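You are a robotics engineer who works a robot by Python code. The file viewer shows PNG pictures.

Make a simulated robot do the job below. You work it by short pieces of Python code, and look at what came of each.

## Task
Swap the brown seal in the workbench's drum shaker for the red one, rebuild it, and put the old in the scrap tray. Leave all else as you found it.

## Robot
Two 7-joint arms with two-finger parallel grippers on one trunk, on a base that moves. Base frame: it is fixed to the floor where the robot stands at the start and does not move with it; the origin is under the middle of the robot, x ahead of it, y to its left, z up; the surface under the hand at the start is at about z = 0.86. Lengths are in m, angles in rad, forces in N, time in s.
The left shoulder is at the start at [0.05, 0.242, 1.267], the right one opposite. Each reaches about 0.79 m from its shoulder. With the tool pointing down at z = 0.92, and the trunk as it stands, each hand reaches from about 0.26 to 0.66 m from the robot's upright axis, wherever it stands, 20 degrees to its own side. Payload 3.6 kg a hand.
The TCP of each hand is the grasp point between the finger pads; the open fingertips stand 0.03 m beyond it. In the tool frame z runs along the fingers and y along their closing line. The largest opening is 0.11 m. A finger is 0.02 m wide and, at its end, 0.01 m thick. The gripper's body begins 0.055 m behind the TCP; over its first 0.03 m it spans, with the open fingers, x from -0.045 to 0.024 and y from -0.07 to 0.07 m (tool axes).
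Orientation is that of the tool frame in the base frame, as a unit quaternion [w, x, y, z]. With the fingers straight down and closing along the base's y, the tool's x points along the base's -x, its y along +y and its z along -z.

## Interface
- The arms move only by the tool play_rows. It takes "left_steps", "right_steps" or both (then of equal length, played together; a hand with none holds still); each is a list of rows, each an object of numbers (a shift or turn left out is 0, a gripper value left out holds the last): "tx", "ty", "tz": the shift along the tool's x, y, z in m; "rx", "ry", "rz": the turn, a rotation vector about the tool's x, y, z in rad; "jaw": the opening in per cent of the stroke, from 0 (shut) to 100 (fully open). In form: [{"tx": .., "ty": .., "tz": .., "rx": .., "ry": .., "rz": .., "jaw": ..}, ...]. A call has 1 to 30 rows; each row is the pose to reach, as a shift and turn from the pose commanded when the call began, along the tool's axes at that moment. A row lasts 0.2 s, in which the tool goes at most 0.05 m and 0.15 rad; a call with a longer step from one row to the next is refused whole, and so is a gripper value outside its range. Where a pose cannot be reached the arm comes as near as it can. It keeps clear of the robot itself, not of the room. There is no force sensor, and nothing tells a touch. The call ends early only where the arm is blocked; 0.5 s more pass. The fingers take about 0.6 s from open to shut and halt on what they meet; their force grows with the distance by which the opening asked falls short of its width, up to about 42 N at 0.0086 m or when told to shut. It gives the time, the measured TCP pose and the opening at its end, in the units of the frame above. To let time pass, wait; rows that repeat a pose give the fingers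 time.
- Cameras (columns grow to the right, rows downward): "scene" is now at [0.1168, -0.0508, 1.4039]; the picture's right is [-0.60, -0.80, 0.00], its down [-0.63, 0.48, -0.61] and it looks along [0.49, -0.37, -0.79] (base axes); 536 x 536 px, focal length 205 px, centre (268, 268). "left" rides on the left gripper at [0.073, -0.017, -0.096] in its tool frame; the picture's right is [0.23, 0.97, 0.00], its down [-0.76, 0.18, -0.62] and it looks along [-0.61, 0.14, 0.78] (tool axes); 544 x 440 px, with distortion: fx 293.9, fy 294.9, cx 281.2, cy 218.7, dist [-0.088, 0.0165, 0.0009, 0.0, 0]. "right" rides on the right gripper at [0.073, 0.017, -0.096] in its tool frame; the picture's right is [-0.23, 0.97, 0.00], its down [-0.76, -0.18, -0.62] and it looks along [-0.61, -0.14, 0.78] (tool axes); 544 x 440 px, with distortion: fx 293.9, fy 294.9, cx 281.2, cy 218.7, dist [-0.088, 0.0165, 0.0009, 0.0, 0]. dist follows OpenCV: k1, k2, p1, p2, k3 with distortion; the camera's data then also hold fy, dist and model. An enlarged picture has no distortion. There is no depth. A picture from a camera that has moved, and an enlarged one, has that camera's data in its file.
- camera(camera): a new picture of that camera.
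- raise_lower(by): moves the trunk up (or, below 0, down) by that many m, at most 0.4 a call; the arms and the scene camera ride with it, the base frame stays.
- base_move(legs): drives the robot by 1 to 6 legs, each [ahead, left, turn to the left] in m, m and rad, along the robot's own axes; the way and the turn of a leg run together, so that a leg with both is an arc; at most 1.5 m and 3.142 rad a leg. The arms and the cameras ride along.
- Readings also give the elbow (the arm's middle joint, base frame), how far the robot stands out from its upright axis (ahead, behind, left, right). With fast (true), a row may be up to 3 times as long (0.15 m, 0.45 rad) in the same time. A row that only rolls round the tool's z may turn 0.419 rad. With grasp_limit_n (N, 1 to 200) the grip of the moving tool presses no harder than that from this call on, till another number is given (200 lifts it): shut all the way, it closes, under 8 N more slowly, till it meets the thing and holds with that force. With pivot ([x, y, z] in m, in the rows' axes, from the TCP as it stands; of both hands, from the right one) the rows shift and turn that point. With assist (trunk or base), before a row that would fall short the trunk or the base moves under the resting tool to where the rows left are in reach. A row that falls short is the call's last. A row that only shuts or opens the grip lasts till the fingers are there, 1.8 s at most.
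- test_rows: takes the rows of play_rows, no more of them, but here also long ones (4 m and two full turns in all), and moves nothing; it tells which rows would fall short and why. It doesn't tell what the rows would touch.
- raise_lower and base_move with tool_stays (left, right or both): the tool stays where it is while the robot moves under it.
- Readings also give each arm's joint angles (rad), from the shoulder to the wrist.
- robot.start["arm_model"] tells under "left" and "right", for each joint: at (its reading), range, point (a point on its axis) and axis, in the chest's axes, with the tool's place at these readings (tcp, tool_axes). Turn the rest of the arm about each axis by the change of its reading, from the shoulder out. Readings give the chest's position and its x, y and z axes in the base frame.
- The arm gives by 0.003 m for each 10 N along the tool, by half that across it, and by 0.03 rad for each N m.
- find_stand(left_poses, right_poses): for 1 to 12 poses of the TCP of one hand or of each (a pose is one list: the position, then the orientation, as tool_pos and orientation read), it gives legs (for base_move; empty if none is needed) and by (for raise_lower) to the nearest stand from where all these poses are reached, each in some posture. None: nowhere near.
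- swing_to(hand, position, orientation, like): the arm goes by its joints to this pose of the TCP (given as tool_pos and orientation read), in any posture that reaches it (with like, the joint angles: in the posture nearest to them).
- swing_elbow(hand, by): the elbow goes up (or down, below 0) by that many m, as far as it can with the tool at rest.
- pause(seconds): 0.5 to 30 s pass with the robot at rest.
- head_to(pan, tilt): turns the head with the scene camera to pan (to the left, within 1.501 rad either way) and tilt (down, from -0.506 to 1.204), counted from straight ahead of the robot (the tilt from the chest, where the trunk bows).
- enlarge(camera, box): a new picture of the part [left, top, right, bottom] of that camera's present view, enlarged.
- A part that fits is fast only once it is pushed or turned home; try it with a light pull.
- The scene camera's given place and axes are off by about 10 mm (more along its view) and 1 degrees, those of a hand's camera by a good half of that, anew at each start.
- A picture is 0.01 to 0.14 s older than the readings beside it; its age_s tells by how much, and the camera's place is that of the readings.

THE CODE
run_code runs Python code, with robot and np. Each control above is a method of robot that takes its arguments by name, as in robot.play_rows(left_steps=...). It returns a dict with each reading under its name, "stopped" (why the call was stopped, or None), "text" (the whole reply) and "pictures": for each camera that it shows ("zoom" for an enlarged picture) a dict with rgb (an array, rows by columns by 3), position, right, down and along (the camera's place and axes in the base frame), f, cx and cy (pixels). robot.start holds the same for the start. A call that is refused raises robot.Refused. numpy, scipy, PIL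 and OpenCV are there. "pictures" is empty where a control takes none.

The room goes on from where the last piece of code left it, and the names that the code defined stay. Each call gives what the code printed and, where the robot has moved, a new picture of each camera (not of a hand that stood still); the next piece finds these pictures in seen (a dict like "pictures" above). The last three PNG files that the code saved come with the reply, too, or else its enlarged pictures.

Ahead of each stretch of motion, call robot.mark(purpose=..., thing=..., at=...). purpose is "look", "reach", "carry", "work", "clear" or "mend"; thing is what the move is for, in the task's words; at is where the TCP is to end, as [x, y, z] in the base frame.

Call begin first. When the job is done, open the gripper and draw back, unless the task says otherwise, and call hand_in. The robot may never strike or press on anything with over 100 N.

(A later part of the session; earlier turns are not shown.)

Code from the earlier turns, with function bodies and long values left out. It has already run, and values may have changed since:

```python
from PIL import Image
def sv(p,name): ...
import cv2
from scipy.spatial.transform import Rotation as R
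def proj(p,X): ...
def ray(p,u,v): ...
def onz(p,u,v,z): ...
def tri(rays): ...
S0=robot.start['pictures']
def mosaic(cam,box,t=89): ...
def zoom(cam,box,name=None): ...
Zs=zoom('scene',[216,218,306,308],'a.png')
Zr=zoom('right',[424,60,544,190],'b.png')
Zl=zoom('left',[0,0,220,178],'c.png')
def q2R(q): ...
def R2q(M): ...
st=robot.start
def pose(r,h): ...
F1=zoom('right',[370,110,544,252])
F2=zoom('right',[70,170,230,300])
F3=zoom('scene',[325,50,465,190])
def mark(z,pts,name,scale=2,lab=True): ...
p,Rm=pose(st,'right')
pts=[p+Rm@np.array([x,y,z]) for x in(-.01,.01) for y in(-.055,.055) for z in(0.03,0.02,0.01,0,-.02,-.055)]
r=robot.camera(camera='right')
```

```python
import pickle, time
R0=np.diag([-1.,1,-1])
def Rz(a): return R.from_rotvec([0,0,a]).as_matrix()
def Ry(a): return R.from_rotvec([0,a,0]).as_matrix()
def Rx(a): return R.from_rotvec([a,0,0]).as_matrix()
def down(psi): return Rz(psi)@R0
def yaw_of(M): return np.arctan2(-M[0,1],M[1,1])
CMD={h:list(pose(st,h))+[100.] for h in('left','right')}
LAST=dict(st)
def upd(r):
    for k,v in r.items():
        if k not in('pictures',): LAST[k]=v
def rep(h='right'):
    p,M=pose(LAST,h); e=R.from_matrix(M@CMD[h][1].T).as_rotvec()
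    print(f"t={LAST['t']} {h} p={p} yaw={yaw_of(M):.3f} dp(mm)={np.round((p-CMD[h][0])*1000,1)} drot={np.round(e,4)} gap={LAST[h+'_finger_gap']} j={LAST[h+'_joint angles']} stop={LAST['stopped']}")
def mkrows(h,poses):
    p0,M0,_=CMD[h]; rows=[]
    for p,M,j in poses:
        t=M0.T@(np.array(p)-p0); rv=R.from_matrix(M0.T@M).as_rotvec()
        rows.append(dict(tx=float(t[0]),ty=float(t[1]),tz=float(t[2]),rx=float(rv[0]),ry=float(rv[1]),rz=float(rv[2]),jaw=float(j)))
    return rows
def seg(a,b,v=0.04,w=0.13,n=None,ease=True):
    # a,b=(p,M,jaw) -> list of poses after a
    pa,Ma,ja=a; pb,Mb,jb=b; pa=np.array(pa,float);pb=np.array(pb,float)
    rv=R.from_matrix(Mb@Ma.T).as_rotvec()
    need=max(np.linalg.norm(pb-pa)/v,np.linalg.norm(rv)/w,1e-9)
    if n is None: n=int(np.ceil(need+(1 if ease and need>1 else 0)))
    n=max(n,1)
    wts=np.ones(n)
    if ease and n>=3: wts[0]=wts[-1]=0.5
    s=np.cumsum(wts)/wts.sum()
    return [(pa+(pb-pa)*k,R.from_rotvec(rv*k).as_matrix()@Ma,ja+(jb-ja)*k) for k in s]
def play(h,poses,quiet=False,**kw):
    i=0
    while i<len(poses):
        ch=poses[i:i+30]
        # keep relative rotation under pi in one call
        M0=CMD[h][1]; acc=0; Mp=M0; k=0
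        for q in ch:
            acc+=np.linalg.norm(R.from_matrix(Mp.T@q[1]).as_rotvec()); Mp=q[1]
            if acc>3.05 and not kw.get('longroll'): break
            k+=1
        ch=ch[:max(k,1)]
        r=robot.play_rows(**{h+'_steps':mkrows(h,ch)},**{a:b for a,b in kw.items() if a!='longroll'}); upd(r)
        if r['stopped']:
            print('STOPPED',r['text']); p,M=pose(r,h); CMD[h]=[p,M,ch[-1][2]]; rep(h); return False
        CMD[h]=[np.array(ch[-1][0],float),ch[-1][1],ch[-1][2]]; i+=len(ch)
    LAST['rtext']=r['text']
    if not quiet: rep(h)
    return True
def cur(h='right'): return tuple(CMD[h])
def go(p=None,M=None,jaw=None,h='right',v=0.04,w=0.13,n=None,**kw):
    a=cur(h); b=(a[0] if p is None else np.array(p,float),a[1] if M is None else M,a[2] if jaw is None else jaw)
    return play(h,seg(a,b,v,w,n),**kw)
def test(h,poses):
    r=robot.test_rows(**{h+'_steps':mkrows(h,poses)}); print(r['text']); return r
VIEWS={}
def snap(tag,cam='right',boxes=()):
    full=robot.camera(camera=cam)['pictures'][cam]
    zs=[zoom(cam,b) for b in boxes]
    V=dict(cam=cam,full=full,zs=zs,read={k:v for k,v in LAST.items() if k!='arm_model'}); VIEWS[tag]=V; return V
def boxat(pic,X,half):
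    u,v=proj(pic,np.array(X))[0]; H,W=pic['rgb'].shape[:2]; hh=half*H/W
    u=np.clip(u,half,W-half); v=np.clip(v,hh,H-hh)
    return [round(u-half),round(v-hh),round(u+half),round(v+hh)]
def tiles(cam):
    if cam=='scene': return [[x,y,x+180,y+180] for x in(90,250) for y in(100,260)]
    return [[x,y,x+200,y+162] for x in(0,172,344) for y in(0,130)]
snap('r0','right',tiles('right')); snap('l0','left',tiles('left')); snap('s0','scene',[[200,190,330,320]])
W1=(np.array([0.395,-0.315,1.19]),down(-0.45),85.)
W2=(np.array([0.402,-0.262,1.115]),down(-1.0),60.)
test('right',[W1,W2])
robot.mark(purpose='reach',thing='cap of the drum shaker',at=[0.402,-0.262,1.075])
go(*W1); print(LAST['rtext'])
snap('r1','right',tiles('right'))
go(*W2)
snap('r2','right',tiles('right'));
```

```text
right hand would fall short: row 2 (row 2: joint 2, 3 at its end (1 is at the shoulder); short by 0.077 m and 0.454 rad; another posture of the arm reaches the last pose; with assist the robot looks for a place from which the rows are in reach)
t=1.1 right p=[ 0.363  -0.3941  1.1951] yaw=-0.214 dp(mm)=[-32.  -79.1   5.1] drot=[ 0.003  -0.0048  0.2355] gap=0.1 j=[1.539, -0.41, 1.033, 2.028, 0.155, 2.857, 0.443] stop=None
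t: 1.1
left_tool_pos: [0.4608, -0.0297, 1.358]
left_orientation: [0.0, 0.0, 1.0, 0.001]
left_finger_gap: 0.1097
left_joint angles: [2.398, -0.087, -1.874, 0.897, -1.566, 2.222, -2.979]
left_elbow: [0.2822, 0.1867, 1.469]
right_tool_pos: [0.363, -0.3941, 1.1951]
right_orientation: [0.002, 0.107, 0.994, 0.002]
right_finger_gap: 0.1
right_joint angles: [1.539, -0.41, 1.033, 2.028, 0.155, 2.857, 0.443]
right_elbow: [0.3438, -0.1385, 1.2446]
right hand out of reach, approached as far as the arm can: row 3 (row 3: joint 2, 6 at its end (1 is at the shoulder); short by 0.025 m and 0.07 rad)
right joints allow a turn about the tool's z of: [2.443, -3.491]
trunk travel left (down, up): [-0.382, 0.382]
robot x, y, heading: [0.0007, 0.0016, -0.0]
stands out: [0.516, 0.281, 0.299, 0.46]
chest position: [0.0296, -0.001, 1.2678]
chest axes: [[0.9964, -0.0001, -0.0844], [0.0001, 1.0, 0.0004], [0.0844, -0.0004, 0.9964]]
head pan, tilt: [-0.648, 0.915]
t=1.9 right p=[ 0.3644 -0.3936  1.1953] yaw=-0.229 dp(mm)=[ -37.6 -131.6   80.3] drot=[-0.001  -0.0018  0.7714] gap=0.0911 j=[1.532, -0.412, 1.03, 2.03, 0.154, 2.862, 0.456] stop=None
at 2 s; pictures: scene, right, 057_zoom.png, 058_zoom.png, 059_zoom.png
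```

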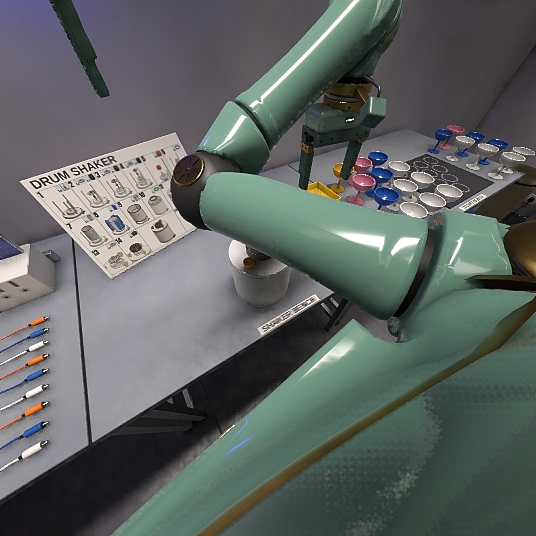

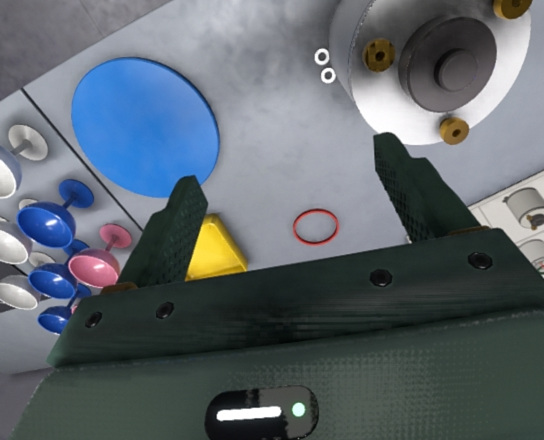

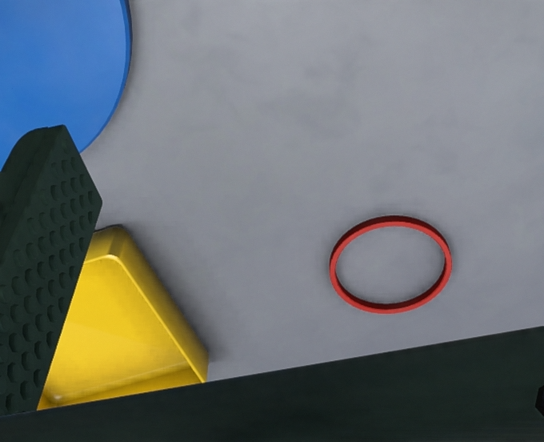

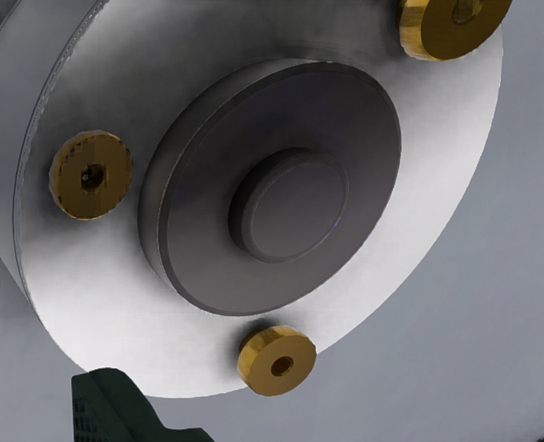

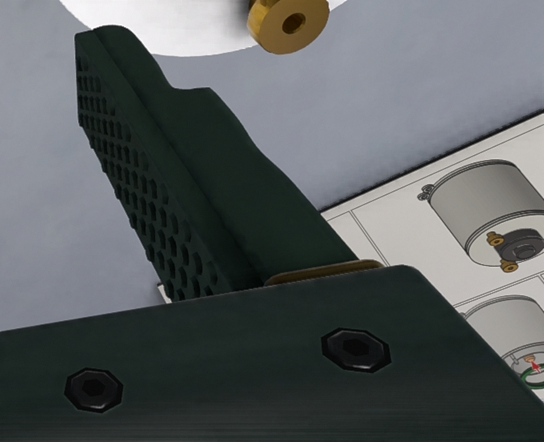

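```python
from scipy.optimize import least_squares
AM=st['arm_model']
def fk(h,q,chest=None):
    m=AM[h]; Rm=np.eye(3); t=np.zeros(3); pts=[]
    for i in range(7):
        a=np.array(m['axis'][i]);a/=np.linalg.norm(a); c=np.array(m['point'][i])
        pts.append(Rm@c+t)
        Ri=R.from_rotvec(a*(q[i]-m['at'][i])).as_matrix()
        t=Rm@(c-Ri@c)+t; Rm=Rm@Ri
    p=Rm@np.array(m['tcp'])+t; M=Rm@np.array(m['tool_axes']).T
    cp,ca=chest if chest is not None else (np.array(LAST['chest position']),np.array(LAST['chest axes']).T)
    return cp+ca@p,ca@M,[cp+ca@x for x in pts]
print(fk('right',LAST['right_joint angles'])[0],LAST['right_tool_pos'])
def ik(h,p,M,q0,chest=None,wm=0.02):
    rg=np.array(AM[h]['range']); mid=rg.mean(1); hw=(rg[:,1]-rg[:,0])/2
    def f(q):
        pp,MM,_=fk(h,q,chest)
        return np.r_[(pp-p)*10,R.from_matrix(MM@M.T).as_rotvec()*2,wm*((q-mid)/hw)**3]
    s=least_squares(f,np.clip(q0,rg[:,0]+1e-3,rg[:,1]-1e-3),bounds=(rg[:,0],rg[:,1]),max_nfev=60)
    pp,MM,pts=fk(h,s.x,chest)
    return s.x,np.linalg.norm(pp-p),np.minimum(s.x-rg[:,0],rg[:,1]-s.x),pts
rng=np.random.default_rng(0)
rg=np.array(AM['right']['range'])
for z in(1.115,):
    sols=[]
    for k in range(30):
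        q,e,mg,pts=ik('right',np.array([0.402,-0.262,z]),down(-0.5),rng.uniform(rg[:,0],rg[:,1]))
        if e<0.002 and not any(np.linalg.norm(q-s)<0.4 for s in sols):
            sols.append(q); print(np.round(q,2),'margin',mg.min().round(2),'elbow',pts[3].round(2))
```

```text
[ 0.3618 -0.3937  1.1936] [0.3644, -0.3936, 1.1953]
[-0.7   2.29  0.72  2.08 -1.61  1.39 -2.1 ] margin 0.27 elbow [ 0.22 -0.46  1.41]
[ 1.94  1.02 -1.78  2.07 -2.01  1.85 -2.2 ] margin 0.44 elbow [ 0.23 -0.49  1.31]
[-0.72  2.28  0.75  2.08  2.32 -1.41  1.85] margin 0.29 elbow [ 0.22 -0.47  1.4 ]
[ 1.88  1.03 -1.71  2.07  2.31 -1.9   2.14] margin 0.44 elbow [ 0.23 -0.49  1.3 ]
at 2 s; pictures: none, as the robot has not moved
```

```python
qA=np.array([1.94,1.02,-1.78,2.07,-2.01,1.85,-2.2]); qB=np.array([1.88,1.03,-1.71,2.07,2.31,-1.9,2.14])
def side(az,th):
    # fingers point along azimuth az, th below horizontal, camera side up
    z=np.array([np.cos(az)*np.cos(th),np.sin(az)*np.cos(th),-np.sin(th)])
    x=np.array([np.cos(az)*np.sin(th),np.sin(az)*np.sin(th),np.cos(th)])
    return np.stack([x,np.cross(z,x),z],1)
print(side(0,np.pi/2).round(2), yaw_of(side(0,np.pi/2)))
cp=np.array(LAST['chest position']);ca=np.array(LAST['chest axes']).T
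D=np.deg2rad
tests={'top1.07':([.40,-.26,1.07],None),'top1.2':([.40,-.26,1.2],None),'B1.2':([.36,-.32,1.2],None),'C1.2':([.36,-.2,1.2],None),
'mat':([.35,-.62,.89],None),'matfar':([.42,-.66,.89],None),'left':([.42,-.05,.89],None),'left1.0':([.42,0.05,1.0],None),'left1.2':([.42,0.0,1.2],None),'far':([.57,-.26,.89],None),'near':([.33,-.43,.89],None),
'sealB':([.385,-.285,.895],side(D(60),D(20))),'sealBhi':([.385,-.285,1.07],side(D(60),D(20))),'sealC':([.385,-.235,.895],side(D(-60),D(20))),
'red':([.61,-.465,.88],side(D(0),D(20))),'red30':([.61,-.48,.88],side(D(30),D(20))),'tray':([.60,-.68,.93],side(D(-20),D(30)))}
for dz in(0,0.08,0.15):
    print('dz',dz)
    for n,(p,M) in tests.items():
        out=[]
        for q0,ps in((qA,-2.7),(qB,1.6)):
            q0=q0.copy();q0[6]=0
            q,e,mg,pts=ik('right',np.array(p),down(ps) if M is None else M,q0,(cp+[0,0,dz],ca))
            out.append(f"e={e*1000:4.0f} m={mg.min():.2f} {np.round(q,1)}")
        print(f"{n:8s}",' | '.join(out))
```

```text
[[ 1.  0.  0.]
 [ 0. -1.  0.]
 [ 0.  0. -1.]] -3.141592653589793
dz 0
top1.07  e=   0 m=0.42 [ 1.8  1.  -1.7  2.1 -2.1  1.8  0.1] | e=   0 m=0.42 [ 1.6  1.  -1.6  2.1  2.2 -1.9  0.1]
top1.2   e=   0 m=0.51 [ 2.1  1.  -1.7  2.  -1.9  2.1 -0.1] | e=   0 m=0.26 [ 2.1  1.  -1.7  2.   2.6 -2.1  0.1]
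B1.2     e=   0 m=0.39 [ 2.1  1.2 -1.7  2.1 -2.   2.2 -0.3] | e=   0 m=0.20 [ 2.2  1.2 -1.7  2.1  2.7 -2.2  0.1]
C1.2     e=   0 m=0.36 [ 2.1  0.9 -1.7  2.1 -1.8  2.   0.2] | e=   0 m=0.25 [ 2.1  0.9 -1.7  2.1  2.6 -2.   0.3]
mat      e=   0 m=0.99 [ 0.8  1.4 -1.3  1.3 -1.9  1.3 -1. ] | e=   0 m=1.01 [ 0.3  1.3 -0.6  1.3  1.9 -1.4 -1.4]
matfar   e=   0 m=0.59 [ 1.2  1.1 -1.5  0.6 -1.8  1.4 -1.3] | e=   0 m=0.59 [ 0.8  1.  -0.6  0.6  1.7 -1.6 -1.6]
left     e=   0 m=0.64 [ 1.5  0.3 -1.9  1.6 -2.2  1.4  0.6] | e=   0 m=0.74 [ 1.1  0.3 -1.5  1.6  1.6 -1.8  0.2]
left1.0  e=   0 m=0.43 [ 1.7  0.  -1.8  1.5 -2.   1.6  0.6] | e=   0 m=0.46 [ 1.5  0.1 -1.6  1.5  2.  -1.9  0.4]
left1.2  e=   0 m=0.60 [ 2.1  0.2 -1.7  1.6 -1.7  1.8  0.3] | e=   0 m=0.32 [ 2.   0.2 -1.6  1.6  2.5 -2.   0.5]
far      e=   0 m=0.80 [ 1.4  0.5 -1.8  1.  -2.   1.4 -0.3] | e=   0 m=0.88 [ 1.1  0.5 -1.2  1.   1.6 -1.7 -0.6]
near     e=   0 m=0.57 [ 0.8  1.4 -1.3  1.9 -2.3  1.3 -0.2] | e=   0 m=0.57 [ 0.5  1.4 -0.9  1.9  1.6 -1.4 -0.6]
sealB    e=   0 m=0.42 [ 1.1  1.3 -2.   1.7 -2.4 -0.7  0.6] | e=   0 m=0.81 [-0.1  1.  -0.3  1.7 -1.   0.8 -2. ]
sealBhi  e=   0 m=0.38 [ 0.7  1.6 -1.1  2.1 -0.3  0.5 -2. ] | e=   0 m=0.38 [ 0.7  1.6 -1.1  2.1 -0.3  0.5 -2. ]
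sealC    e=   6 m=0.00 [ 1.5  0.  -2.6  1.8 -2.9  2.3  2.3] | e=   0 m=0.06 [ 1.5  0.1 -2.5  1.8  2.  -2.5  1. ]
red      e=   0 m=1.03 [ 0.6  0.9 -0.9  1.1 -1.3 -0.2 -0.6] | e=   0 m=1.03 [ 0.7  0.9 -1.   1.1 -1.3 -0.2 -0.5]
red30    e=   6 m=0.16 [ 1.   0.6 -1.9  0.2 -2.2 -1.1  1.4] | e=   6 m=0.17 [ 1.   0.7 -1.4  0.2 -0.2  1.1 -2.3]
tray     e=   0 m=0.33 [ 1.2  0.8 -2.1  0.4 -2.3 -0.3  1.5] | e=   0 m=0.32 [ 1.   0.8 -0.9  0.4 -1.   0.3 -1. ]
dz 0.08
top1.07  e=   0 m=0.46 [ 1.6  1.  -1.8  2.  -2.2  1.6  0.1] | e=   0 m=0.46 [ 1.3  1.  -1.5  2.   1.9 -1.8 -0. ]
top1.2   e=   0 m=0.43 [ 1.9  1.  -1.7  2.1 -2.   1.9 -0. ] | e=   0 m=0.43 [ 1.8  1.  -1.6  2.1  2.3 -2.   0.1]
B1.2     e=   0 m=0.31 [ 1.8  1.3 -1.6  2.2 -2.1  2.  -0.2] | e=   0 m=0.31 [ 1.8  1.3 -1.6  2.2  2.4 -2.   0. ]
C1.2     e=   0 m=0.28 [ 1.9  0.9 -1.7  2.2 -2.   1.8  0.3] | e=   0 m=0.28 [ 1.9  0.9 -1.7  2.2  2.3 -1.9  0.3]
mat      e=   0 m=0.99 [ 0.8  1.2 -1.4  1.  -1.8  1.1 -1. ] | e=   0 m=0.99 [ 0.6  1.2 -1.   1.   1.8 -1.2 -1.6]
matfar   e=  10 m=0.16 [ 1.   0.8 -1.7  0.2 -1.4  1.2 -1.5] | e=   9 m=0.16 [ 1.   0.8 -1.   0.2  1.8 -1.3 -2. ]
left     e=   0 m=0.61 [ 1.3  0.2 -1.9  1.4 -2.3  1.3  0.5] | e=   0 m=0.67 [ 0.9  0.3 -1.4  1.4  1.4 -1.7  0.1]
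left1.0  e=   0 m=0.40 [ 1.5  0.  -1.9  1.4 -2.1  1.5  0.6] | e=   0 m=0.44 [ 1.2  0.  -1.5  1.4  1.7 -1.8  0.3]
left1.2  e=   0 m=0.61 [ 1.9  0.2 -1.8  1.7 -1.8  1.7  0.5] | e=   0 m=0.55 [ 1.8  0.2 -1.6  1.7  2.3 -1.9  0.5]
far      e=   0 m=0.64 [ 1.2  0.4 -1.7  0.7 -1.9  1.3 -0.4] | e=   0 m=0.64 [ 1.1  0.3 -1.2  0.7  1.5 -1.5 -0.9]
near     e=   0 m=0.58 [ 0.8  1.3 -1.5  1.7 -2.3  1.1 -0.1] | e=   0 m=0.77 [ 0.4  1.2 -1.   1.7  1.4 -1.2 -0.7]
sealB    e=   0 m=0.56 [ 0.9  1.  -1.9  1.4 -2.3 -0.9  0.5] | e=   0 m=0.69 [ 0.1  0.9 -0.6  1.4 -0.8  0.9 -2.3]
sealBhi  e=   0 m=0.04 [ 1.3  1.5 -1.9  2.  -2.8 -0.5  0.9] | e=   0 m=0.54 [-0.2  1.2 -0.1  2.  -0.9  0.7 -1.7]
sealC    e=   8 m=0.00 [ 1.3 -0.  -2.6  1.4 -2.9  2.2  2.3] | e=   0 m=0.23 [ 1.1  0.2 -2.3  1.5  1.7 -2.6  0.8]
red      e=   0 m=0.42 [ 0.8  0.6 -1.5  0.5 -1.7 -0.5  0.5] | e=   0 m=0.42 [ 0.8  0.6 -1.5  0.5 -1.7 -0.5  0.5]
red30    e=  35 m=0.16 [ 0.9  0.6 -2.   0.2 -2.  -1.   1.2] | e=  35 m=0.16 [ 0.8  0.6 -0.8  0.2 -0.6  1.  -2.3]
tray     e=  32 m=0.16 [ 1.   0.7 -1.9  0.2 -2.2 -0.3  1.2] | e=  32 m=0.16 [ 1.   0.7 -1.9  0.2 -2.1 -0.3  1.2]
dz 0.15
top1.07  e=   0 m=0.56 [ 1.4  1.  -1.8  2.  -2.3  1.5  0.2] | e=   0 m=0.56 [ 1.1  1.  -1.4  2.   1.7 -1.7 -0.1]
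top1.2   e=   0 m=0.43 [ 1.7  1.  -1.7  2.1 -2.1  1.8  0.1] | e=   0 m=0.43 [ 1.6  1.  -1.5  2.1  2.1 -1.9  0. ]
B1.2     e=   0 m=0.30 [ 1.6  1.3 -1.6  2.2 -2.2  1.8 -0.1] | e=   0 m=0.30 [ 1.5  1.3 -1.4  2.2  2.1 -1.9 -0.1]
C1.2     e=   0 m=0.28 [ 1.8  0.9 -1.8  2.2 -2.1  1.7  0.4] | e=   0 m=0.28 [ 1.6  0.9 -1.6  2.2  2.1 -1.8  0.3]
mat      e=   0 m=0.59 [ 0.7  1.  -1.4  0.6 -1.6  1.  -1.2] | e=   0 m=0.59 [ 0.6  1.  -1.   0.6  1.8 -1.1 -1.8]
matfar   e=  31 m=0.16 [ 0.9  0.8 -1.8  0.2 -1.1  1.  -1.4] | e=  31 m=0.16 [ 0.9  0.8 -1.4  0.2  2.1 -1.  -2. ]
left     e=   0 m=0.55 [ 1.1  0.1 -1.9  1.1 -2.3  1.2  0.5] | e=   0 m=0.56 [ 0.8  0.2 -1.3  1.1  1.2 -1.5 -0.2]
left1.0  e=   0 m=0.36 [ 1.3 -0.  -1.9  1.2 -2.2  1.4  0.5] | e=   0 m=0.40 [ 1.  -0.  -1.5  1.2  1.5 -1.7  0.2]
left1.2  e=   0 m=0.60 [ 1.8  0.2 -1.8  1.7 -1.9  1.6  0.5] | e=   0 m=0.62 [ 1.6  0.2 -1.6  1.7  2.1 -1.9  0.5]
far      e=  11 m=0.16 [ 1.1  0.1 -1.7  0.2 -1.8  1.1 -0.6] | e=  11 m=0.16 [ 1.1  0.1 -1.5  0.2  1.8 -1.1 -1.2]
near     e=   0 m=0.62 [ 0.8  1.1 -1.5  1.5 -2.2  0.9 -0.1] | e=   0 m=1.00 [ 0.5  1.1 -1.2  1.5  1.4 -1.  -0.8]
sealB    e=   0 m=0.65 [ 0.7  0.8 -1.9  1.  -2.2 -1.1  0.6] | e=   0 m=0.56 [ 0.1  0.6 -0.3  1.  -1.2  1.2 -2.4]
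sealBhi  e=   0 m=0.35 [ 1.1  1.3 -2.   1.8 -2.5 -0.6  0.6] | e=   0 m=0.73 [-0.1  1.  -0.3  1.8 -1.   0.8 -1.9]
sealC    e=   7 m=0.00 [ 1.1 -0.1 -2.6  1.1 -2.9  2.   2.2] | e=   0 m=0.56 [ 0.3  0.2 -1.1  1.1  0.  -2.1 -0.2]
red      e=  35 m=0.16 [ 0.8  0.4 -1.8  0.2 -1.6 -0.6  0.6] | e=  35 m=0.16 [ 0.8  0.4 -1.7  0.2 -1.6 -0.6  0.6]
red30    e=  66 m=0.16 [ 0.9  0.5 -2.1  0.2 -1.9 -0.9  1. ] | e=  66 m=0.16 [ 0.8  0.5 -1.4  0.2  0.1  0.8 -2.5]
tray     e=  68 m=0.16 [ 0.9  0.7 -1.7  0.2 -1.9 -0.2  0.9] | e=  68 m=0.16 [ 0.9  0.7 -1.8  0.2 -1.8 -0.2  0.9]
at 2 s; pictures: none, as the robot has not moved
```

```python
q0=np.array(LAST['right_joint angles'])
for nm,qs,ps in(('A',qA,-1.4),('B',qB,0.6)):
    q1,e,mg,pts=ik('right',np.array([0.40,-0.29,1.2]),down(ps),qs)
    print(nm,q1.round(2))
    for s in np.linspace(0,1,11):
        p,M,pts=fk('right',q0+(q1-q0)*s); print(round(s,1),'tcp',p.round(2),'z',M[:,2].round(2),'elb',pts[3].round(2),'wr',pts[5].round(2))
```

```text
A [ 2.13  1.06 -1.73  1.99 -1.98  2.11 -1.53]
0.0 tcp [ 0.36 -0.39  1.19] z [ 0.  0. -1.] elb [ 0.34 -0.14  1.25] wr [ 0.36 -0.39  1.38]
0.1 tcp [ 0.3  -0.43  1.29] z [-0.12 -0.24 -0.96] elb [ 0.36 -0.18  1.27] wr [ 0.32 -0.39  1.47]
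0.2 tcp [ 0.22 -0.42  1.36] z [-0.29 -0.36 -0.89] elb [ 0.36 -0.22  1.29] wr [ 0.28 -0.35  1.53]
0.3 tcp [ 0.15 -0.38  1.42] z [-0.47 -0.36 -0.81] elb [ 0.36 -0.26  1.31] wr [ 0.24 -0.31  1.57]
0.4 tcp [ 0.11 -0.3   1.44] z [-0.6  -0.24 -0.77] elb [ 0.35 -0.3   1.33] wr [ 0.23 -0.26  1.59]
0.5 tcp [ 0.11 -0.22  1.44] z [-0.63 -0.06 -0.77] elb [ 0.34 -0.33  1.35] wr [ 0.23 -0.21  1.59]
0.6 tcp [ 0.15 -0.16  1.41] z [-0.57  0.12 -0.82] elb [ 0.32 -0.37  1.36] wr [ 0.26 -0.18  1.57]
0.7 tcp [ 0.22 -0.13  1.37] z [-0.42  0.22 -0.88] elb [ 0.3  -0.41  1.36] wr [ 0.3  -0.18  1.54]
0.8 tcp [ 0.29 -0.15  1.32] z [-0.24  0.23 -0.94] elb [ 0.27 -0.44  1.36] wr [ 0.34 -0.19  1.5 ]
0.9 tcp [ 0.36 -0.21  1.26] z [-0.09  0.15 -0.99] elb [ 0.24 -0.47  1.35] wr [ 0.38 -0.23  1.45]
1.0 tcp [ 0.4  -0.29  1.2 ] z [ 0.  0. -1.] elb [ 0.21 -0.5   1.34] wr [ 0.4  -0.29  1.39]
B [ 2.12  1.07 -1.72  1.99  2.61 -2.12  1.06]
0.0 tcp [ 0.36 -0.39  1.19] z [ 0.  0. -1.] elb [ 0.34 -0.14  1.25] wr [ 0.36 -0.39  1.38]
0.1 tcp [ 0.31 -0.47  1.3 ] z [-0.06 -0.43 -0.9 ] elb [ 0.36 -0.18  1.27] wr [ 0.32 -0.39  1.47]
0.2 tcp [ 0.24 -0.51  1.43] z [-0.22 -0.82 -0.54] elb [ 0.36 -0.22  1.29] wr [ 0.28 -0.36  1.53]
0.3 tcp [ 0.16 -0.48  1.58] z [-0.44 -0.89  0.04] elb [ 0.36 -0.26  1.31] wr [ 0.24 -0.31  1.57]
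0.4 tcp [ 0.11 -0.36  1.7 ] z [-0.61 -0.53  0.58] elb [ 0.35 -0.3   1.33] wr [ 0.23 -0.26  1.59]
0.5 tcp [ 0.13 -0.19  1.74] z [-0.56  0.13  0.82] elb [ 0.34 -0.33  1.34] wr [ 0.23 -0.21  1.59]
0.6 tcp [ 0.21 -0.04  1.69] z [-0.24  0.74  0.63] elb [ 0.32 -0.37  1.35] wr [ 0.26 -0.18  1.57]
0.7 tcp [0.33 0.01 1.56] z [0.15 0.98 0.12] elb [ 0.3  -0.41  1.36] wr [ 0.3  -0.18  1.54]
0.8 tcp [ 0.41 -0.04  1.41] z [ 0.38  0.8  -0.46] elb [ 0.27 -0.44  1.36] wr [ 0.34 -0.19  1.5 ]
0.9 tcp [ 0.43 -0.16  1.28] z [ 0.3   0.4  -0.87] elb [ 0.24 -0.47  1.35] wr [ 0.38 -0.23  1.45]
1.0 tcp [ 0.4  -0.29  1.2 ] z [ 0.  0. -1.] elb [ 0.21 -0.5   1.34] wr [ 0.4  -0.29  1.39]
at 2 s; pictures: none, as the robot has not moved
```

```python
def play(h,poses,quiet=False,check=True,**kw):
    i=0
    while i<len(poses):
        ch=poses[i:i+30]
        M0=CMD[h][1]; k=0
        for q in ch:
            if np.linalg.norm(R.from_matrix(M0.T@q[1]).as_rotvec())>2.95 and k>0: break
            k+=1
        ch=ch[:k]; rows=mkrows(h,ch)
        if check:
            tr=robot.test_rows(**{h+'_steps':rows})
            if 'short' in tr['text']:
                print('TEST FAIL',tr['text']); raise RuntimeError('unreachable')
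        r=robot.play_rows(**{h+'_steps':rows},**kw); upd(r); LAST['rtext']=r['text']
        if r['stopped'] or 'out of reach' in r['text']:
            print('STOPPED',r['text']); p,M=pose(r,h); CMD[h]=[p,M,ch[-1][2]]; rep(h); raise RuntimeError('stopped')
        CMD[h]=[np.array(ch[-1][0],float),ch[-1][1],ch[-1][2]]; i+=len(ch)
    if not quiet: rep(h)
    return True
def swing(h,p,M,like=None):
    kw=dict(hand=h,position=[float(x) for x in p],orientation=[float(x) for x in R2q(M)])
    if like is not None: kw['like']=[float(x) for x in like]
    r=robot.swing_to(**kw); upd(r); print(r['text']); CMD[h]=[np.array(p,float),M,CMD[h][2]]; rep(h)
CMD['right'][2]=83.
P=np.array([0.405,-0.272,1.18]);M=down(-1.5)
q1,e,mg,pts=ik('right',P,M,qA);print(q1)
robot.mark(purpose='reach',thing='cap of the drum shaker',at=[0.402,-0.262,1.075])
swing('right',P,M,q1)
snap('r3','right',tiles('right'));
print(robot.test_rows(right_steps=[dict(tz=0.02)])['text'])
```

```text
[ 2.0674  1.0234 -1.7299  2.0064 -1.9774  2.0369 -1.3454]
Traceback (most recent call last):
  File "code12", line 29, in <module>
    swing('right',P,M,q1)
    ~~~~~^^^^^^^^^^^^^^^^
  File "code12", line 24, in swing
    r=robot.swing_to(**kw); upd(r); print(r['text']); CMD[h]=[np.array(p,float),M,CMD[h][2]]; rep(h)
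Refused: it found no way there; nothing moved
at 2 s; pictures: scene
```

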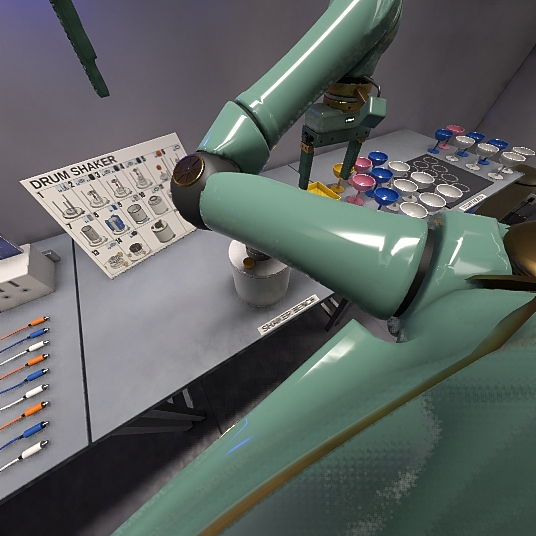

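```python
def ik3(h,p,M,q0,j3):
    rg=np.array(AM[h]['range']);idx=[0,1,3,4,5,6]
    def full(x):
        q=np.zeros(7);q[idx]=x;q[2]=j3;return q
    def f(x):
        pp,MM,_=fk(h,full(x)); return np.r_[(pp-p)*5,R.from_matrix(MM@M.T).as_rotvec()]
    s=least_squares(f,np.clip(np.array(q0)[idx],rg[idx,0]+1e-3,rg[idx,1]-1e-3),bounds=(rg[idx,0],rg[idx,1]),max_nfev=40)
    return full(s.x),np.linalg.norm(s.fun)
def dev(h,q0,q1):
    ps=np.array([fk(h,q0+(q1-q0)*s)[0] for s in np.linspace(0,1,11)])
    a,b=ps[0],ps[-1];t=np.clip((ps-a)@(b-a)/((b-a)@(b-a)),0,1)
    return np.linalg.norm(ps-a-t[:,None]*(b-a),axis=1).max(),ps[:,2].min()
q0=np.array(LAST['right_joint angles'])
for P in([0.405,-0.272,1.16],[0.45,-0.30,1.15],[0.5,-0.3,1.15],[0.55,-0.3,1.15],[0.45,-0.4,1.15]):
    q=qA.copy();print(P)
    for j3 in(-1.7,-1.3,-0.9,-0.5,-0.1):
        q,e=ik3('right',np.array(P),down(-1.5),q,j3)
        print('  ',q.round(2),round(e,3),np.round(dev('right',q0,q),2),fk('right',q)[2][3].round(2))
```

```text
[0.405, -0.272, 1.16]
   [ 1.99  1.04 -1.7   2.03 -2.01  2.01 -1.32] 0.0 [0.38 1.16] [ 0.22 -0.5   1.32]
   [ 1.66  1.02 -1.3   2.03 -2.28  2.29 -1.46] 0.0 [0.34 1.16] [ 0.23 -0.49  1.28]
   [ 1.35  0.93 -0.9   2.03 -2.74  2.74 -1.79] 0.0 [0.3  1.16] [ 0.25 -0.48  1.22]
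   [ 1.03  0.93 -0.5   2.11 -2.86  2.81 -1.92] 0.181 [0.27 1.15] [ 0.22 -0.48  1.17]
   [ 0.7   0.91 -0.1   2.23 -2.86  2.77 -1.98] 0.391 [0.25 1.15] [ 0.18 -0.49  1.13]
[0.45, -0.3, 1.15]
   [ 1.94  1.01 -1.7   1.83 -2.06  2.01 -1.49] 0.0 [0.39 1.15] [ 0.23 -0.49  1.32]
   [ 1.63  1.   -1.3   1.83 -2.35  2.29 -1.63] 0.0 [0.35 1.15] [ 0.24 -0.49  1.27]
   [ 1.34  0.91 -0.9   1.83 -2.83  2.72 -1.97] 0.0 [0.3  1.15] [ 0.25 -0.47  1.22]
   [ 1.02  0.91 -0.5   1.94 -2.86  2.69 -2.  ] 0.203 [0.27 1.14] [ 0.23 -0.48  1.17]
   [ 0.7   0.89 -0.1   2.07 -2.86  2.64 -2.05] 0.422 [0.24 1.14] [ 0.19 -0.48  1.12]
[0.5, -0.3, 1.15]
   [ 1.91  0.88 -1.7   1.6  -2.07  2.   -1.59] 0.0 [0.4  1.15] [ 0.26 -0.46  1.32]
   [ 1.63  0.87 -1.3   1.6  -2.42  2.3  -1.76] 0.0 [0.36 1.15] [ 0.27 -0.46  1.27]
   [ 1.36  0.81 -0.9   1.62 -2.86  2.65 -2.04] 0.037 [0.32 1.15] [ 0.28 -0.45  1.22]
   [ 1.06  0.82 -0.5   1.76 -2.86  2.58 -2.04] 0.273 [0.28 1.14] [ 0.25 -0.46  1.16]
   [ 0.75  0.79 -0.1   1.92 -2.86  2.52 -2.08] 0.517 [0.24 1.13] [ 0.21 -0.46  1.11]
[0.55, -0.3, 1.15]
   [ 1.88  0.74 -1.7   1.32 -2.08  2.   -1.73] 0.0 [0.42 1.15] [ 0.29 -0.43  1.32]
   [ 1.64  0.73 -1.3   1.32 -2.49  2.3  -1.9 ] 0.0 [0.38 1.15] [ 0.3  -0.43  1.27]
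   [ 1.4   0.7  -0.9   1.37 -2.86  2.54 -2.1 ] 0.08 [0.34 1.15] [ 0.3  -0.43  1.22]
   [ 1.11  0.73 -0.5   1.55 -2.86  2.46 -2.08] 0.337 [0.29 1.14] [ 0.27 -0.44  1.16]
   [ 0.81  0.69 -0.1   1.74 -2.86  2.4  -2.12] 0.604 [0.25 1.13] [ 0.23 -0.44  1.11]
[0.45, -0.4, 1.15]
   [ 1.94  1.18 -1.7   1.71 -2.15  2.08 -1.82] 0.0 [0.38 1.15] [ 0.19 -0.52  1.3 ]
   [ 1.63  1.17 -1.3   1.71 -2.38  2.28 -1.93] 0.0 [0.34 1.15] [ 0.2  -0.52  1.27]
   [ 1.33  1.11 -0.9   1.71 -2.71  2.57 -2.15] 0.0 [0.3  1.15] [ 0.21 -0.51  1.23]
   [ 1.02  1.08 -0.5   1.79 -2.86  2.66 -2.25] 0.118 [0.27 1.14] [ 0.19 -0.51  1.19]
   [ 0.69  1.06 -0.1   1.91 -2.86  2.61 -2.25] 0.291 [0.24 1.14] [ 0.16 -0.51  1.16]
at 2 s; pictures: none, as the robot has not moved
```

```python
from scipy.optimize import minimize
P=np.array([0.405,-0.272,1.18]);M=down(-1.5)
qE,_=ik3('right',P,M,qA,-1.6)
def pathinfo(qs):
    L=0;dv=[];zs=[];xs=[];rot=0
    for a,b in zip(qs[:-1],qs[1:]):
        F=[fk('right',a+(b-a)*s) for s in np.linspace(0,1,7)]
        ps=np.array([f[0] for f in F]); L+=np.linalg.norm(np.diff(ps,axis=0),axis=1).sum()
        A_,B_=ps[0],ps[-1];t=np.clip((ps-A_)@(B_-A_)/((B_-A_)@(B_-A_)+1e-9),0,1)
        dv.append(np.linalg.norm(ps-A_-t[:,None]*(B_-A_),axis=1).max())
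        zs.append(min(min(f[2][3][2],f[0][2]) for f in F)); xs.append(ps[:,0].min())
    return L,max(dv),min(zs),min(xs)
def cost(qm):
    L,dv,z,x=pathinfo([q0,qm,qE])
    return L+0.1*(np.linalg.norm(qm-q0)+np.linalg.norm(qE-qm))+20*max(0,dv-0.13)+20*max(0,1.17-z)+20*max(0,0.28-x)
s=minimize(cost,(q0+qE)/2+np.array([-.3,0,0,-.3,0,-.5,0]),method='SLSQP',bounds=[(a+.15,b-.15) for a,b in rg],options=dict(maxiter=25))
qm=s.x;print(qm,s.fun,pathinfo([q0,qm,qE]))
for a,b in((q0,qm),(qm,qE)):
    for t in np.linspace(0,1,5):
        p,Mm,pts=fk('right',a+(b-a)*t); print('tcp',p.round(2),'z',Mm[:,2].round(2),'elb',pts[3].round(2),'wr',pts[5].round(2))
```

```text
[ 1.1867  0.5831 -0.3965  1.4056 -0.7601  2.7123 -0.4638] 1.2330711930815534 (np.float64(0.7701635524261518), np.float64(0.12879485849478037), np.float64(1.1700529016639718), np.float64(0.2814581709597941))
tcp [ 0.36 -0.39  1.19] z [ 0.  0. -1.] elb [ 0.34 -0.14  1.25] wr [ 0.36 -0.39  1.38]
tcp [ 0.32 -0.46  1.28] z [-0.32 -0.33 -0.89] elb [ 0.36 -0.21  1.22] wr [ 0.38 -0.39  1.45]
tcp [ 0.28 -0.46  1.37] z [-0.7  -0.47 -0.54] elb [ 0.35 -0.28  1.2 ] wr [ 0.41 -0.37  1.47]
tcp [ 0.29 -0.4   1.43] z [-0.95 -0.3  -0.06] elb [ 0.33 -0.34  1.18] wr [ 0.47 -0.34  1.44]
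tcp [ 0.35 -0.33  1.41] z [-0.94  0.13  0.33] elb [ 0.3  -0.4   1.17] wr [ 0.52 -0.36  1.34]
tcp [ 0.35 -0.33  1.41] z [-0.94  0.13  0.33] elb [ 0.3  -0.4   1.17] wr [ 0.52 -0.36  1.34]
tcp [ 0.33 -0.22  1.38] z [-0.89  0.44 -0.07] elb [ 0.3  -0.43  1.22] wr [ 0.5  -0.31  1.39]
tcp [ 0.34 -0.18  1.3 ] z [-0.68  0.49 -0.55] elb [ 0.28 -0.45  1.26] wr [ 0.46 -0.27  1.41]
tcp [ 0.37 -0.21  1.23] z [-0.34  0.3  -0.89] elb [ 0.26 -0.47  1.3 ] wr [ 0.43 -0.26  1.39]
tcp [ 0.4  -0.27  1.18] z [ 0.  0. -1.] elb [ 0.23 -0.49  1.32] wr [ 0.41 -0.27  1.37]
at 2 s; pictures: none, as the robot has not moved
```

```python
res=[]
for nm,qe in(('A',qE),('B',ik3('right',P,down(0.3),qB,-1.6)[0])):
  def cost(qm):
    L,dv,z,x=pathinfo([q0,qm,qe])
    return L+0.1*(np.linalg.norm(qm-q0)+np.linalg.norm(qe-qm))+20*max(0,dv-0.16)+20*max(0,1.17-z)+20*max(0,0.30-x)
  for init in ([1.1,0.4,-0.3,1.9,-0.8,0.8,-0.4],[1.1,0.4,-0.3,1.9,0.8,-0.3,0.4]):
    s=minimize(cost,np.array(init),method='SLSQP',bounds=[(a+.15,b-.15) for a,b in rg[:5]]+[(-1.5,1.7),(-2.8,2.8)],options=dict(maxiter=15))
    qm=s.x;print(nm,qm.round(2),round(s.fun,2),np.round(pathinfo([q0,qm,qe]),2));res.append((nm,qm,qe))
    for a,b in((q0,qm),(qm,qe)):
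        for t in (0.33,0.66,1):
            p,Mm,pts=fk('right',a+(b-a)*t); print('   tcp',p.round(2),'z',Mm[:,2].round(2),'elb',pts[3].round(2),'wr',pts[5].round(2))
```

```text
A [ 1.72  0.11 -0.29  0.34 -0.33  1.7  -0.4 ] 1.81 [1.23 0.16 1.18 0.36]
   tcp [ 0.37 -0.44  1.38] z [-0.48 -0.6  -0.64] elb [ 0.36 -0.18  1.27] wr [ 0.46 -0.32  1.5 ]
   tcp [ 0.43 -0.36  1.57] z [-0.71 -0.62  0.33] elb [ 0.36 -0.23  1.3 ] wr [ 0.56 -0.25  1.5 ]
   tcp [ 0.59 -0.26  1.58] z [-0.23  0.12  0.97] elb [ 0.36 -0.27  1.31] wr [ 0.63 -0.28  1.4 ]
   tcp [ 0.47 -0.14  1.56] z [-0.41  0.89  0.21] elb [ 0.34 -0.35  1.33] wr [ 0.55 -0.31  1.52]
   tcp [ 0.45 -0.14  1.36] z [-0.14  0.7  -0.7 ] elb [ 0.29 -0.43  1.33] wr [ 0.48 -0.28  1.49]
   tcp [ 0.4  -0.27  1.18] z [ 0.  0. -1.] elb [ 0.23 -0.49  1.32] wr [ 0.41 -0.27  1.37]
A [ 2.47 -0.25 -1.74  0.47  2.61  1.61  0.33] 2.61 [1.64 0.16 1.18 0.34]
   tcp [ 0.45 -0.28  1.58] z [ 0.65 -0.69 -0.33] elb [ 0.33 -0.14  1.35] wr [ 0.33 -0.15  1.64]
   tcp [ 0.45 -0.03  1.71] z [ 0.66 -0.57  0.48] elb [ 0.3  -0.13  1.42] wr [0.33 0.08 1.62]
   tcp [ 0.51 -0.08  1.77] z [ 0.42 -0.57  0.71] elb [ 0.26 -0.14  1.48] wr [0.43 0.03 1.64]
   tcp [ 0.4  -0.05  1.73] z [-0.49  0.15  0.86] elb [ 0.3  -0.27  1.45] wr [ 0.49 -0.08  1.56]
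   tcp [ 0.34 -0.07  1.42] z [-0.76  0.61 -0.22] elb [ 0.29 -0.39  1.39] wr [ 0.48 -0.19  1.47]
   tcp [ 0.4  -0.27  1.18] z [ 0.  0. -1.] elb [ 0.23 -0.49  1.32] wr [ 0.41 -0.27  1.37]
B [ 1.45  0.05 -0.65  0.64  0.58  1.7  -0.03] 2.0 [1.25 0.16 1.18 0.36]
   tcp [ 0.41 -0.43  1.36] z [-0.22 -0.69 -0.69] elb [ 0.35 -0.18  1.25] wr [ 0.45 -0.29  1.49]
   tcp [ 0.49 -0.35  1.49] z [-0.29 -0.94  0.19] elb [ 0.36 -0.21  1.24] wr [ 0.55 -0.17  1.46]
   tcp [ 0.63 -0.24  1.46] z [ 0.01 -0.41  0.91] elb [ 0.36 -0.24  1.23] wr [ 0.63 -0.16  1.29]
   tcp [ 0.68 -0.14  1.55] z [0.54 0.34 0.77] elb [ 0.35 -0.33  1.27] wr [ 0.57 -0.21  1.4 ]
   tcp [ 0.61 -0.1   1.36] z [ 0.61  0.73 -0.32] elb [ 0.3  -0.42  1.31] wr [ 0.49 -0.23  1.42]
   tcp [ 0.41 -0.27  1.18] z [-0.  0. -1.] elb [ 0.23 -0.49  1.32] wr [ 0.4  -0.27  1.37]
B [ 1.48 -0.03 -0.93  0.43  0.94  1.7   0.82] 2.01 [1.24 0.16 1.18 0.36]
   tcp [ 0.45 -0.4   1.38] z [-0.07 -0.76 -0.64] elb [ 0.35 -0.16  1.25] wr [ 0.46 -0.25  1.5 ]
   tcp [ 0.56 -0.28  1.48] z [-0.03 -0.96  0.26] elb [ 0.36 -0.18  1.25] wr [ 0.56 -0.1   1.43]
   tcp [ 0.68 -0.21  1.4 ] z [ 0.25 -0.44  0.86] elb [ 0.36 -0.21  1.23] wr [ 0.64 -0.12  1.24]
   tcp [ 0.73 -0.12  1.48] z [0.69 0.35 0.64] elb [ 0.35 -0.31  1.27] wr [ 0.6  -0.19  1.36]
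   tcp [ 0.62 -0.09  1.32] z [ 0.56  0.73 -0.4 ] elb [ 0.31 -0.41  1.31] wr [ 0.52 -0.23  1.4 ]
   tcp [ 0.41 -0.27  1.18] z [-0.  0. -1.] elb [ 0.23 -0.49  1.32] wr [ 0.4  -0.27  1.37]
at 2 s; pictures: none, as the robot has not moved
```

```python
qm=np.array([1.1867,0.5831,-0.3965,1.4056,-0.7601,2.68,-0.4638])
pm,Mm,_=fk('right',qm)
robot.mark(purpose='reach',thing='cap of the drum shaker',at=[0.402,-0.262,1.075])
swing('right',pm,Mm,qm)
swing('right',P,down(-1.5),qE)
snap('r3','right',tiles('right'));
print(robot.test_rows(right_steps=[dict(tz=0.02)])['text'])
```

```text
t: 5.1
left_tool_pos: [0.4609, -0.0292, 1.3579]
left_orientation: [0.0, 0.0, 1.0, 0.001]
left_finger_gap: 0.1097
left_joint angles: [2.405, -0.091, -1.876, 0.89, -1.566, 2.231, -2.988]
left_elbow: [0.2835, 0.1864, 1.4676]
right_tool_pos: [0.3473, -0.3274, 1.4063]
right_orientation: [0.736, -0.329, -0.476, 0.351]
right_finger_gap: 0.0911
right_joint angles: [1.459, -0.34, 0.984, 1.417, -1.627, 2.751, 0.639]
right_elbow: [0.3496, -0.1596, 1.222]
trunk travel left (down, up): [-0.382, 0.382]
robot x, y, heading: [0.0007, 0.0017, -0.0]
stands out: [0.584, 0.281, 0.3, 0.414]
chest position: [0.0316, -0.0004, 1.2661]
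chest axes: [[0.9963, 0.0, -0.086], [0.0, 1.0, 0.0001], [0.086, -0.0001, 0.9963]]
head pan, tilt: [-0.648, 0.915]
t=5.1 right p=[ 0.3473 -0.3274  1.4063] yaw=0.362 dp(mm)=[-0.5 -0.2 -0.5] drot=[0.005  0.0017 0.0028] gap=0.0911 j=[1.459, -0.34, 0.984, 1.417, -1.627, 2.751, 0.639] stop=None
t: 9.2
left_tool_pos: [0.4609, -0.0293, 1.358]
left_orientation: [0.0, 0.0, 1.0, 0.001]
left_finger_gap: 0.1097
left_joint angles: [2.4, -0.087, -1.873, 0.894, -1.569, 2.227, -2.983]
left_elbow: [0.284, 0.1855, 1.4679]
right_tool_pos: [0.4051, -0.2701, 1.1798]
right_orientation: [0.002, 0.681, 0.732, 0.001]
right_finger_gap: 0.0911
right_joint angles: [1.962, 1.035, -1.595, 2.019, -2.059, 2.126, -1.374]
right_elbow: [0.225, -0.4946, 1.3211]
trunk travel left (down, up): [-0.382, 0.382]
robot x, y, heading: [0.0007, 0.0017, -0.0]
stands out: [0.516, 0.281, 0.299, 0.561]
chest position: [0.0315, -0.0006, 1.2677]
chest axes: [[0.9964, 0.0, -0.0851], [0.0, 1.0, 0.0002], [0.0851, -0.0002, 0.9964]]
head pan, tilt: [-0.648, 0.915]
t=9.2 right p=[ 0.4051 -0.2701  1.1798] yaw=-1.499 dp(mm)=[ 0.1  1.9 -0.2] drot=[-0.0013 -0.0043  0.0014] gap=0.0911 j=[1.962, 1.035, -1.595, 2.019, -2.059, 2.126, -1.374] stop=None
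every row is in reach
at 9 s; pictures: scene, right, 069_zoom.png, 070_zoom.png, 071_zoom.png
```

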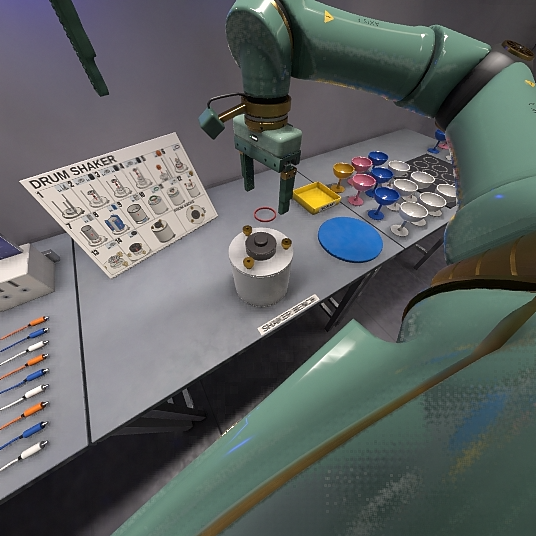

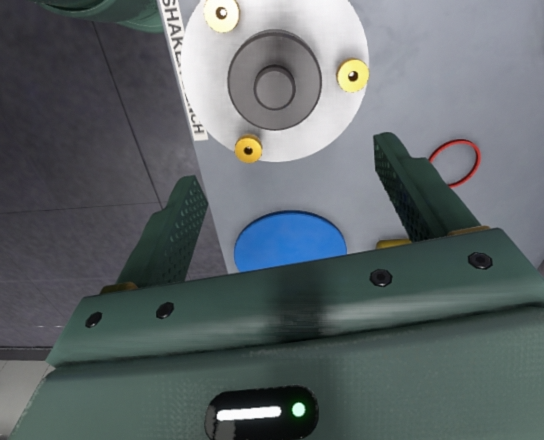

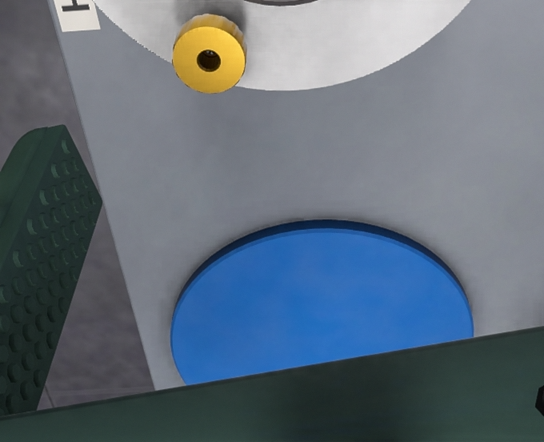

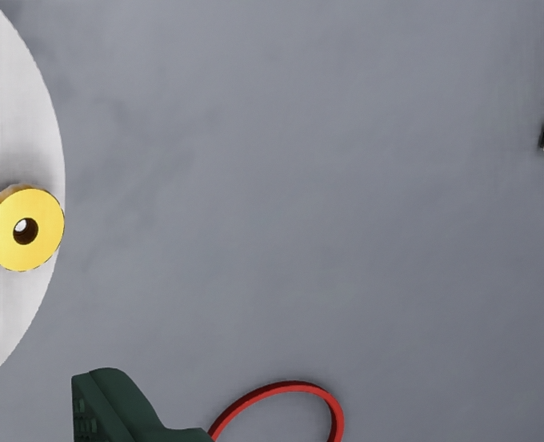

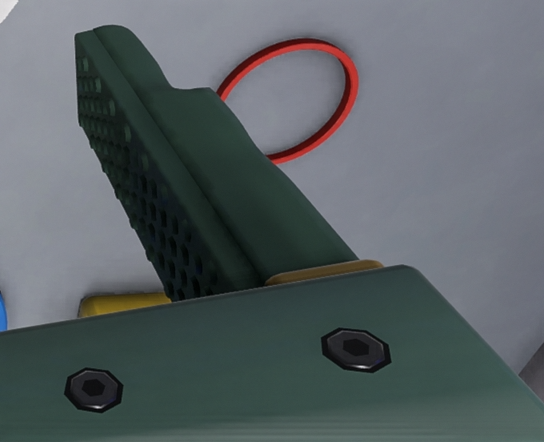

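```python
CAL={c:np.zeros(6) for c in('scene','left','right')}
def fix(p,cam,d=None):
    d=CAL[cam] if d is None else d
    Cm=np.stack([p['right'],p['down'],p['along']],1); U,_,Vt=np.linalg.svd(Cm); Cm=U@Vt
    q=dict(p); q['position']=np.array(p['position'])+Cm@d[:3]; C2=Cm@R.from_rotvec(d[3:]).as_matrix()
    q['right'],q['down'],q['along']=C2.T; return q
snap('s3','scene',[[216,218,306,308],[240,170,400,280]])
V=VIEWS
obs=[('right',Zr,'A',283,391),('right',Zr,'B',170,138),('right',Zr,'K',380,225),
('right',S0['right'],'e1',371,76),('right',S0['right'],'e2',371,94),('right',S0['right'],'ring',317,231.5),
('right',V['r2']['zs'][4],'A',282,366),('right',V['r2']['zs'][4],'B',93,177),('right',V['r2']['zs'][4],'C',466,8),('right',V['r2']['zs'][4],'K',299,209),
('right',V['r2']['full'],'e1',321.5,56.5),('right',V['r2']['full'],'e2',328,75),('right',V['r2']['zs'][3],'ring',391,266),
('right',V['r3']['full'],'C',222,13.5),('right',V['r3']['zs'][4],'A',26,231),('right',V['r3']['zs'][3],'B',209,61),('right',V['r3']['full'],'K',274,88),
('right',V['r3']['zs'][5],'ring',281,100),
('scene',Zs,'A',187,62),('scene',Zs,'B',421,141),('scene',Zs,'C',195,257),('scene',Zs,'K',267,124),('scene',S0['scene'],'ring',265,214.5),
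('left',Zl,'A',239,65),('left',Zl,'ring',130,255)]
names=['A','B','C','K','e1','e2','ring']
X0=np.array([[.46,-.26,1.04],[.372,-.31,1.04],[.375,-.205,1.04],[.4,-.26,1.05],[.38,-.344,.865],[.405,-.346,.865],[.64,-.465,.867]])
cams=['scene','left','right']; pri={'scene':[.007,.007,.012,.012,.012,.012],'left':[.004,.004,.006,.007,.007,.007],'right':[.004,.004,.006,.007,.007,.007]}
def res(x):
    ds={c:x[6*i:6*i+6] for i,c in enumerate(cams)};X=dict(zip(names,x[18:].reshape(-1,3)));o=[]
    for c,p,n,u,v in obs: o+=list((proj(fix(p,c,ds[c]),X[n])[0]-[u,v])/p['f']/0.002)
    for c in cams:o+=list(ds[c]/pri[c])
    o+=[(X['A'][2]-X['B'][2])/.001,(X['A'][2]-X['C'][2])/.001,(X['e1'][2]-X['e2'][2])/.001]
    return np.array(o)
s=least_squares(res,np.r_[np.zeros(18),X0.ravel()])
print(s.x[:18].reshape(3,6)); PT=dict(zip(names,s.x[18:].reshape(-1,3)))
for n in names:print(n,PT[n])
print(np.round(s.fun[:2*len(obs)].reshape(-1,2),1).tolist())
cov=np.linalg.inv(s.jac.T@s.jac);print(np.sqrt(np.diag(cov))[:18].reshape(3,6),np.sqrt(np.diag(cov))[18:].reshape(-1,3))
for i,c in enumerate(cams):CAL[c]=s.x[6*i:6*i+6]
zz=zoom('right',[180,0,390,170],'a.png');Image.open('a.png').resize((1088,884),Image.LANCZOS).save('a.png')
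sv(V['s3']['zs'][1],'b.png')
```

```text
[[ 0.0067  0.0073  0.006  -0.0021  0.0097 -0.0053]
 [ 0.0018  0.0001  0.0022 -0.0063  0.0219 -0.0051]
 [-0.0057  0.0007 -0.0074 -0.0136  0.0078 -0.0018]]
A [ 0.4615 -0.259   1.0361]
B [ 0.3652 -0.3102  1.0361]
C [ 0.3693 -0.2015  1.0359]
K [ 0.3984 -0.2555  1.0502]
e1 [ 0.3841 -0.3452  0.8585]
e2 [ 0.4101 -0.3461  0.8584]
ring [ 0.6624 -0.4648  0.8599]
[[0.8, -0.2], [1.3, -1.5], [0.8, -0.0], [-0.1, -1.2], [0.4, -0.8], [0.3, 1.3], [-1.0, 0.5], [-1.1, 1.5], [-0.1, 0.4], [-0.7, 0.0], [0.4, 1.0], [-0.2, 0.8], [-0.4, -1.2], [-0.6, -0.4], [0.2, -0.7], [0.3, -0.6], [0.3, 0.3], [-0.6, 0.9], [0.1, 0.3], [0.3, -0.3], [0.4, -0.3], [-0.6, 0.6], [-0.0, -0.3], [-0.4, -0.3], [0.9, 0.6]]
[[0.003  0.0036 0.0066 0.0057 0.0057 0.0083]
 [0.0027 0.0032 0.0038 0.0055 0.0045 0.0057]
 [0.001  0.0026 0.0035 0.004  0.0033 0.0036]] [[0.0006 0.0009 0.0045]
 [0.001  0.0007 0.0044]
 [0.0011 0.0015 0.0045]
 [0.0008 0.001  0.0044]
 [0.0019 0.0011 0.0063]
 [0.0019 0.001  0.0063]
 [0.0023 0.0016 0.0068]]
at 9 s; pictures: a.png, b.png
```

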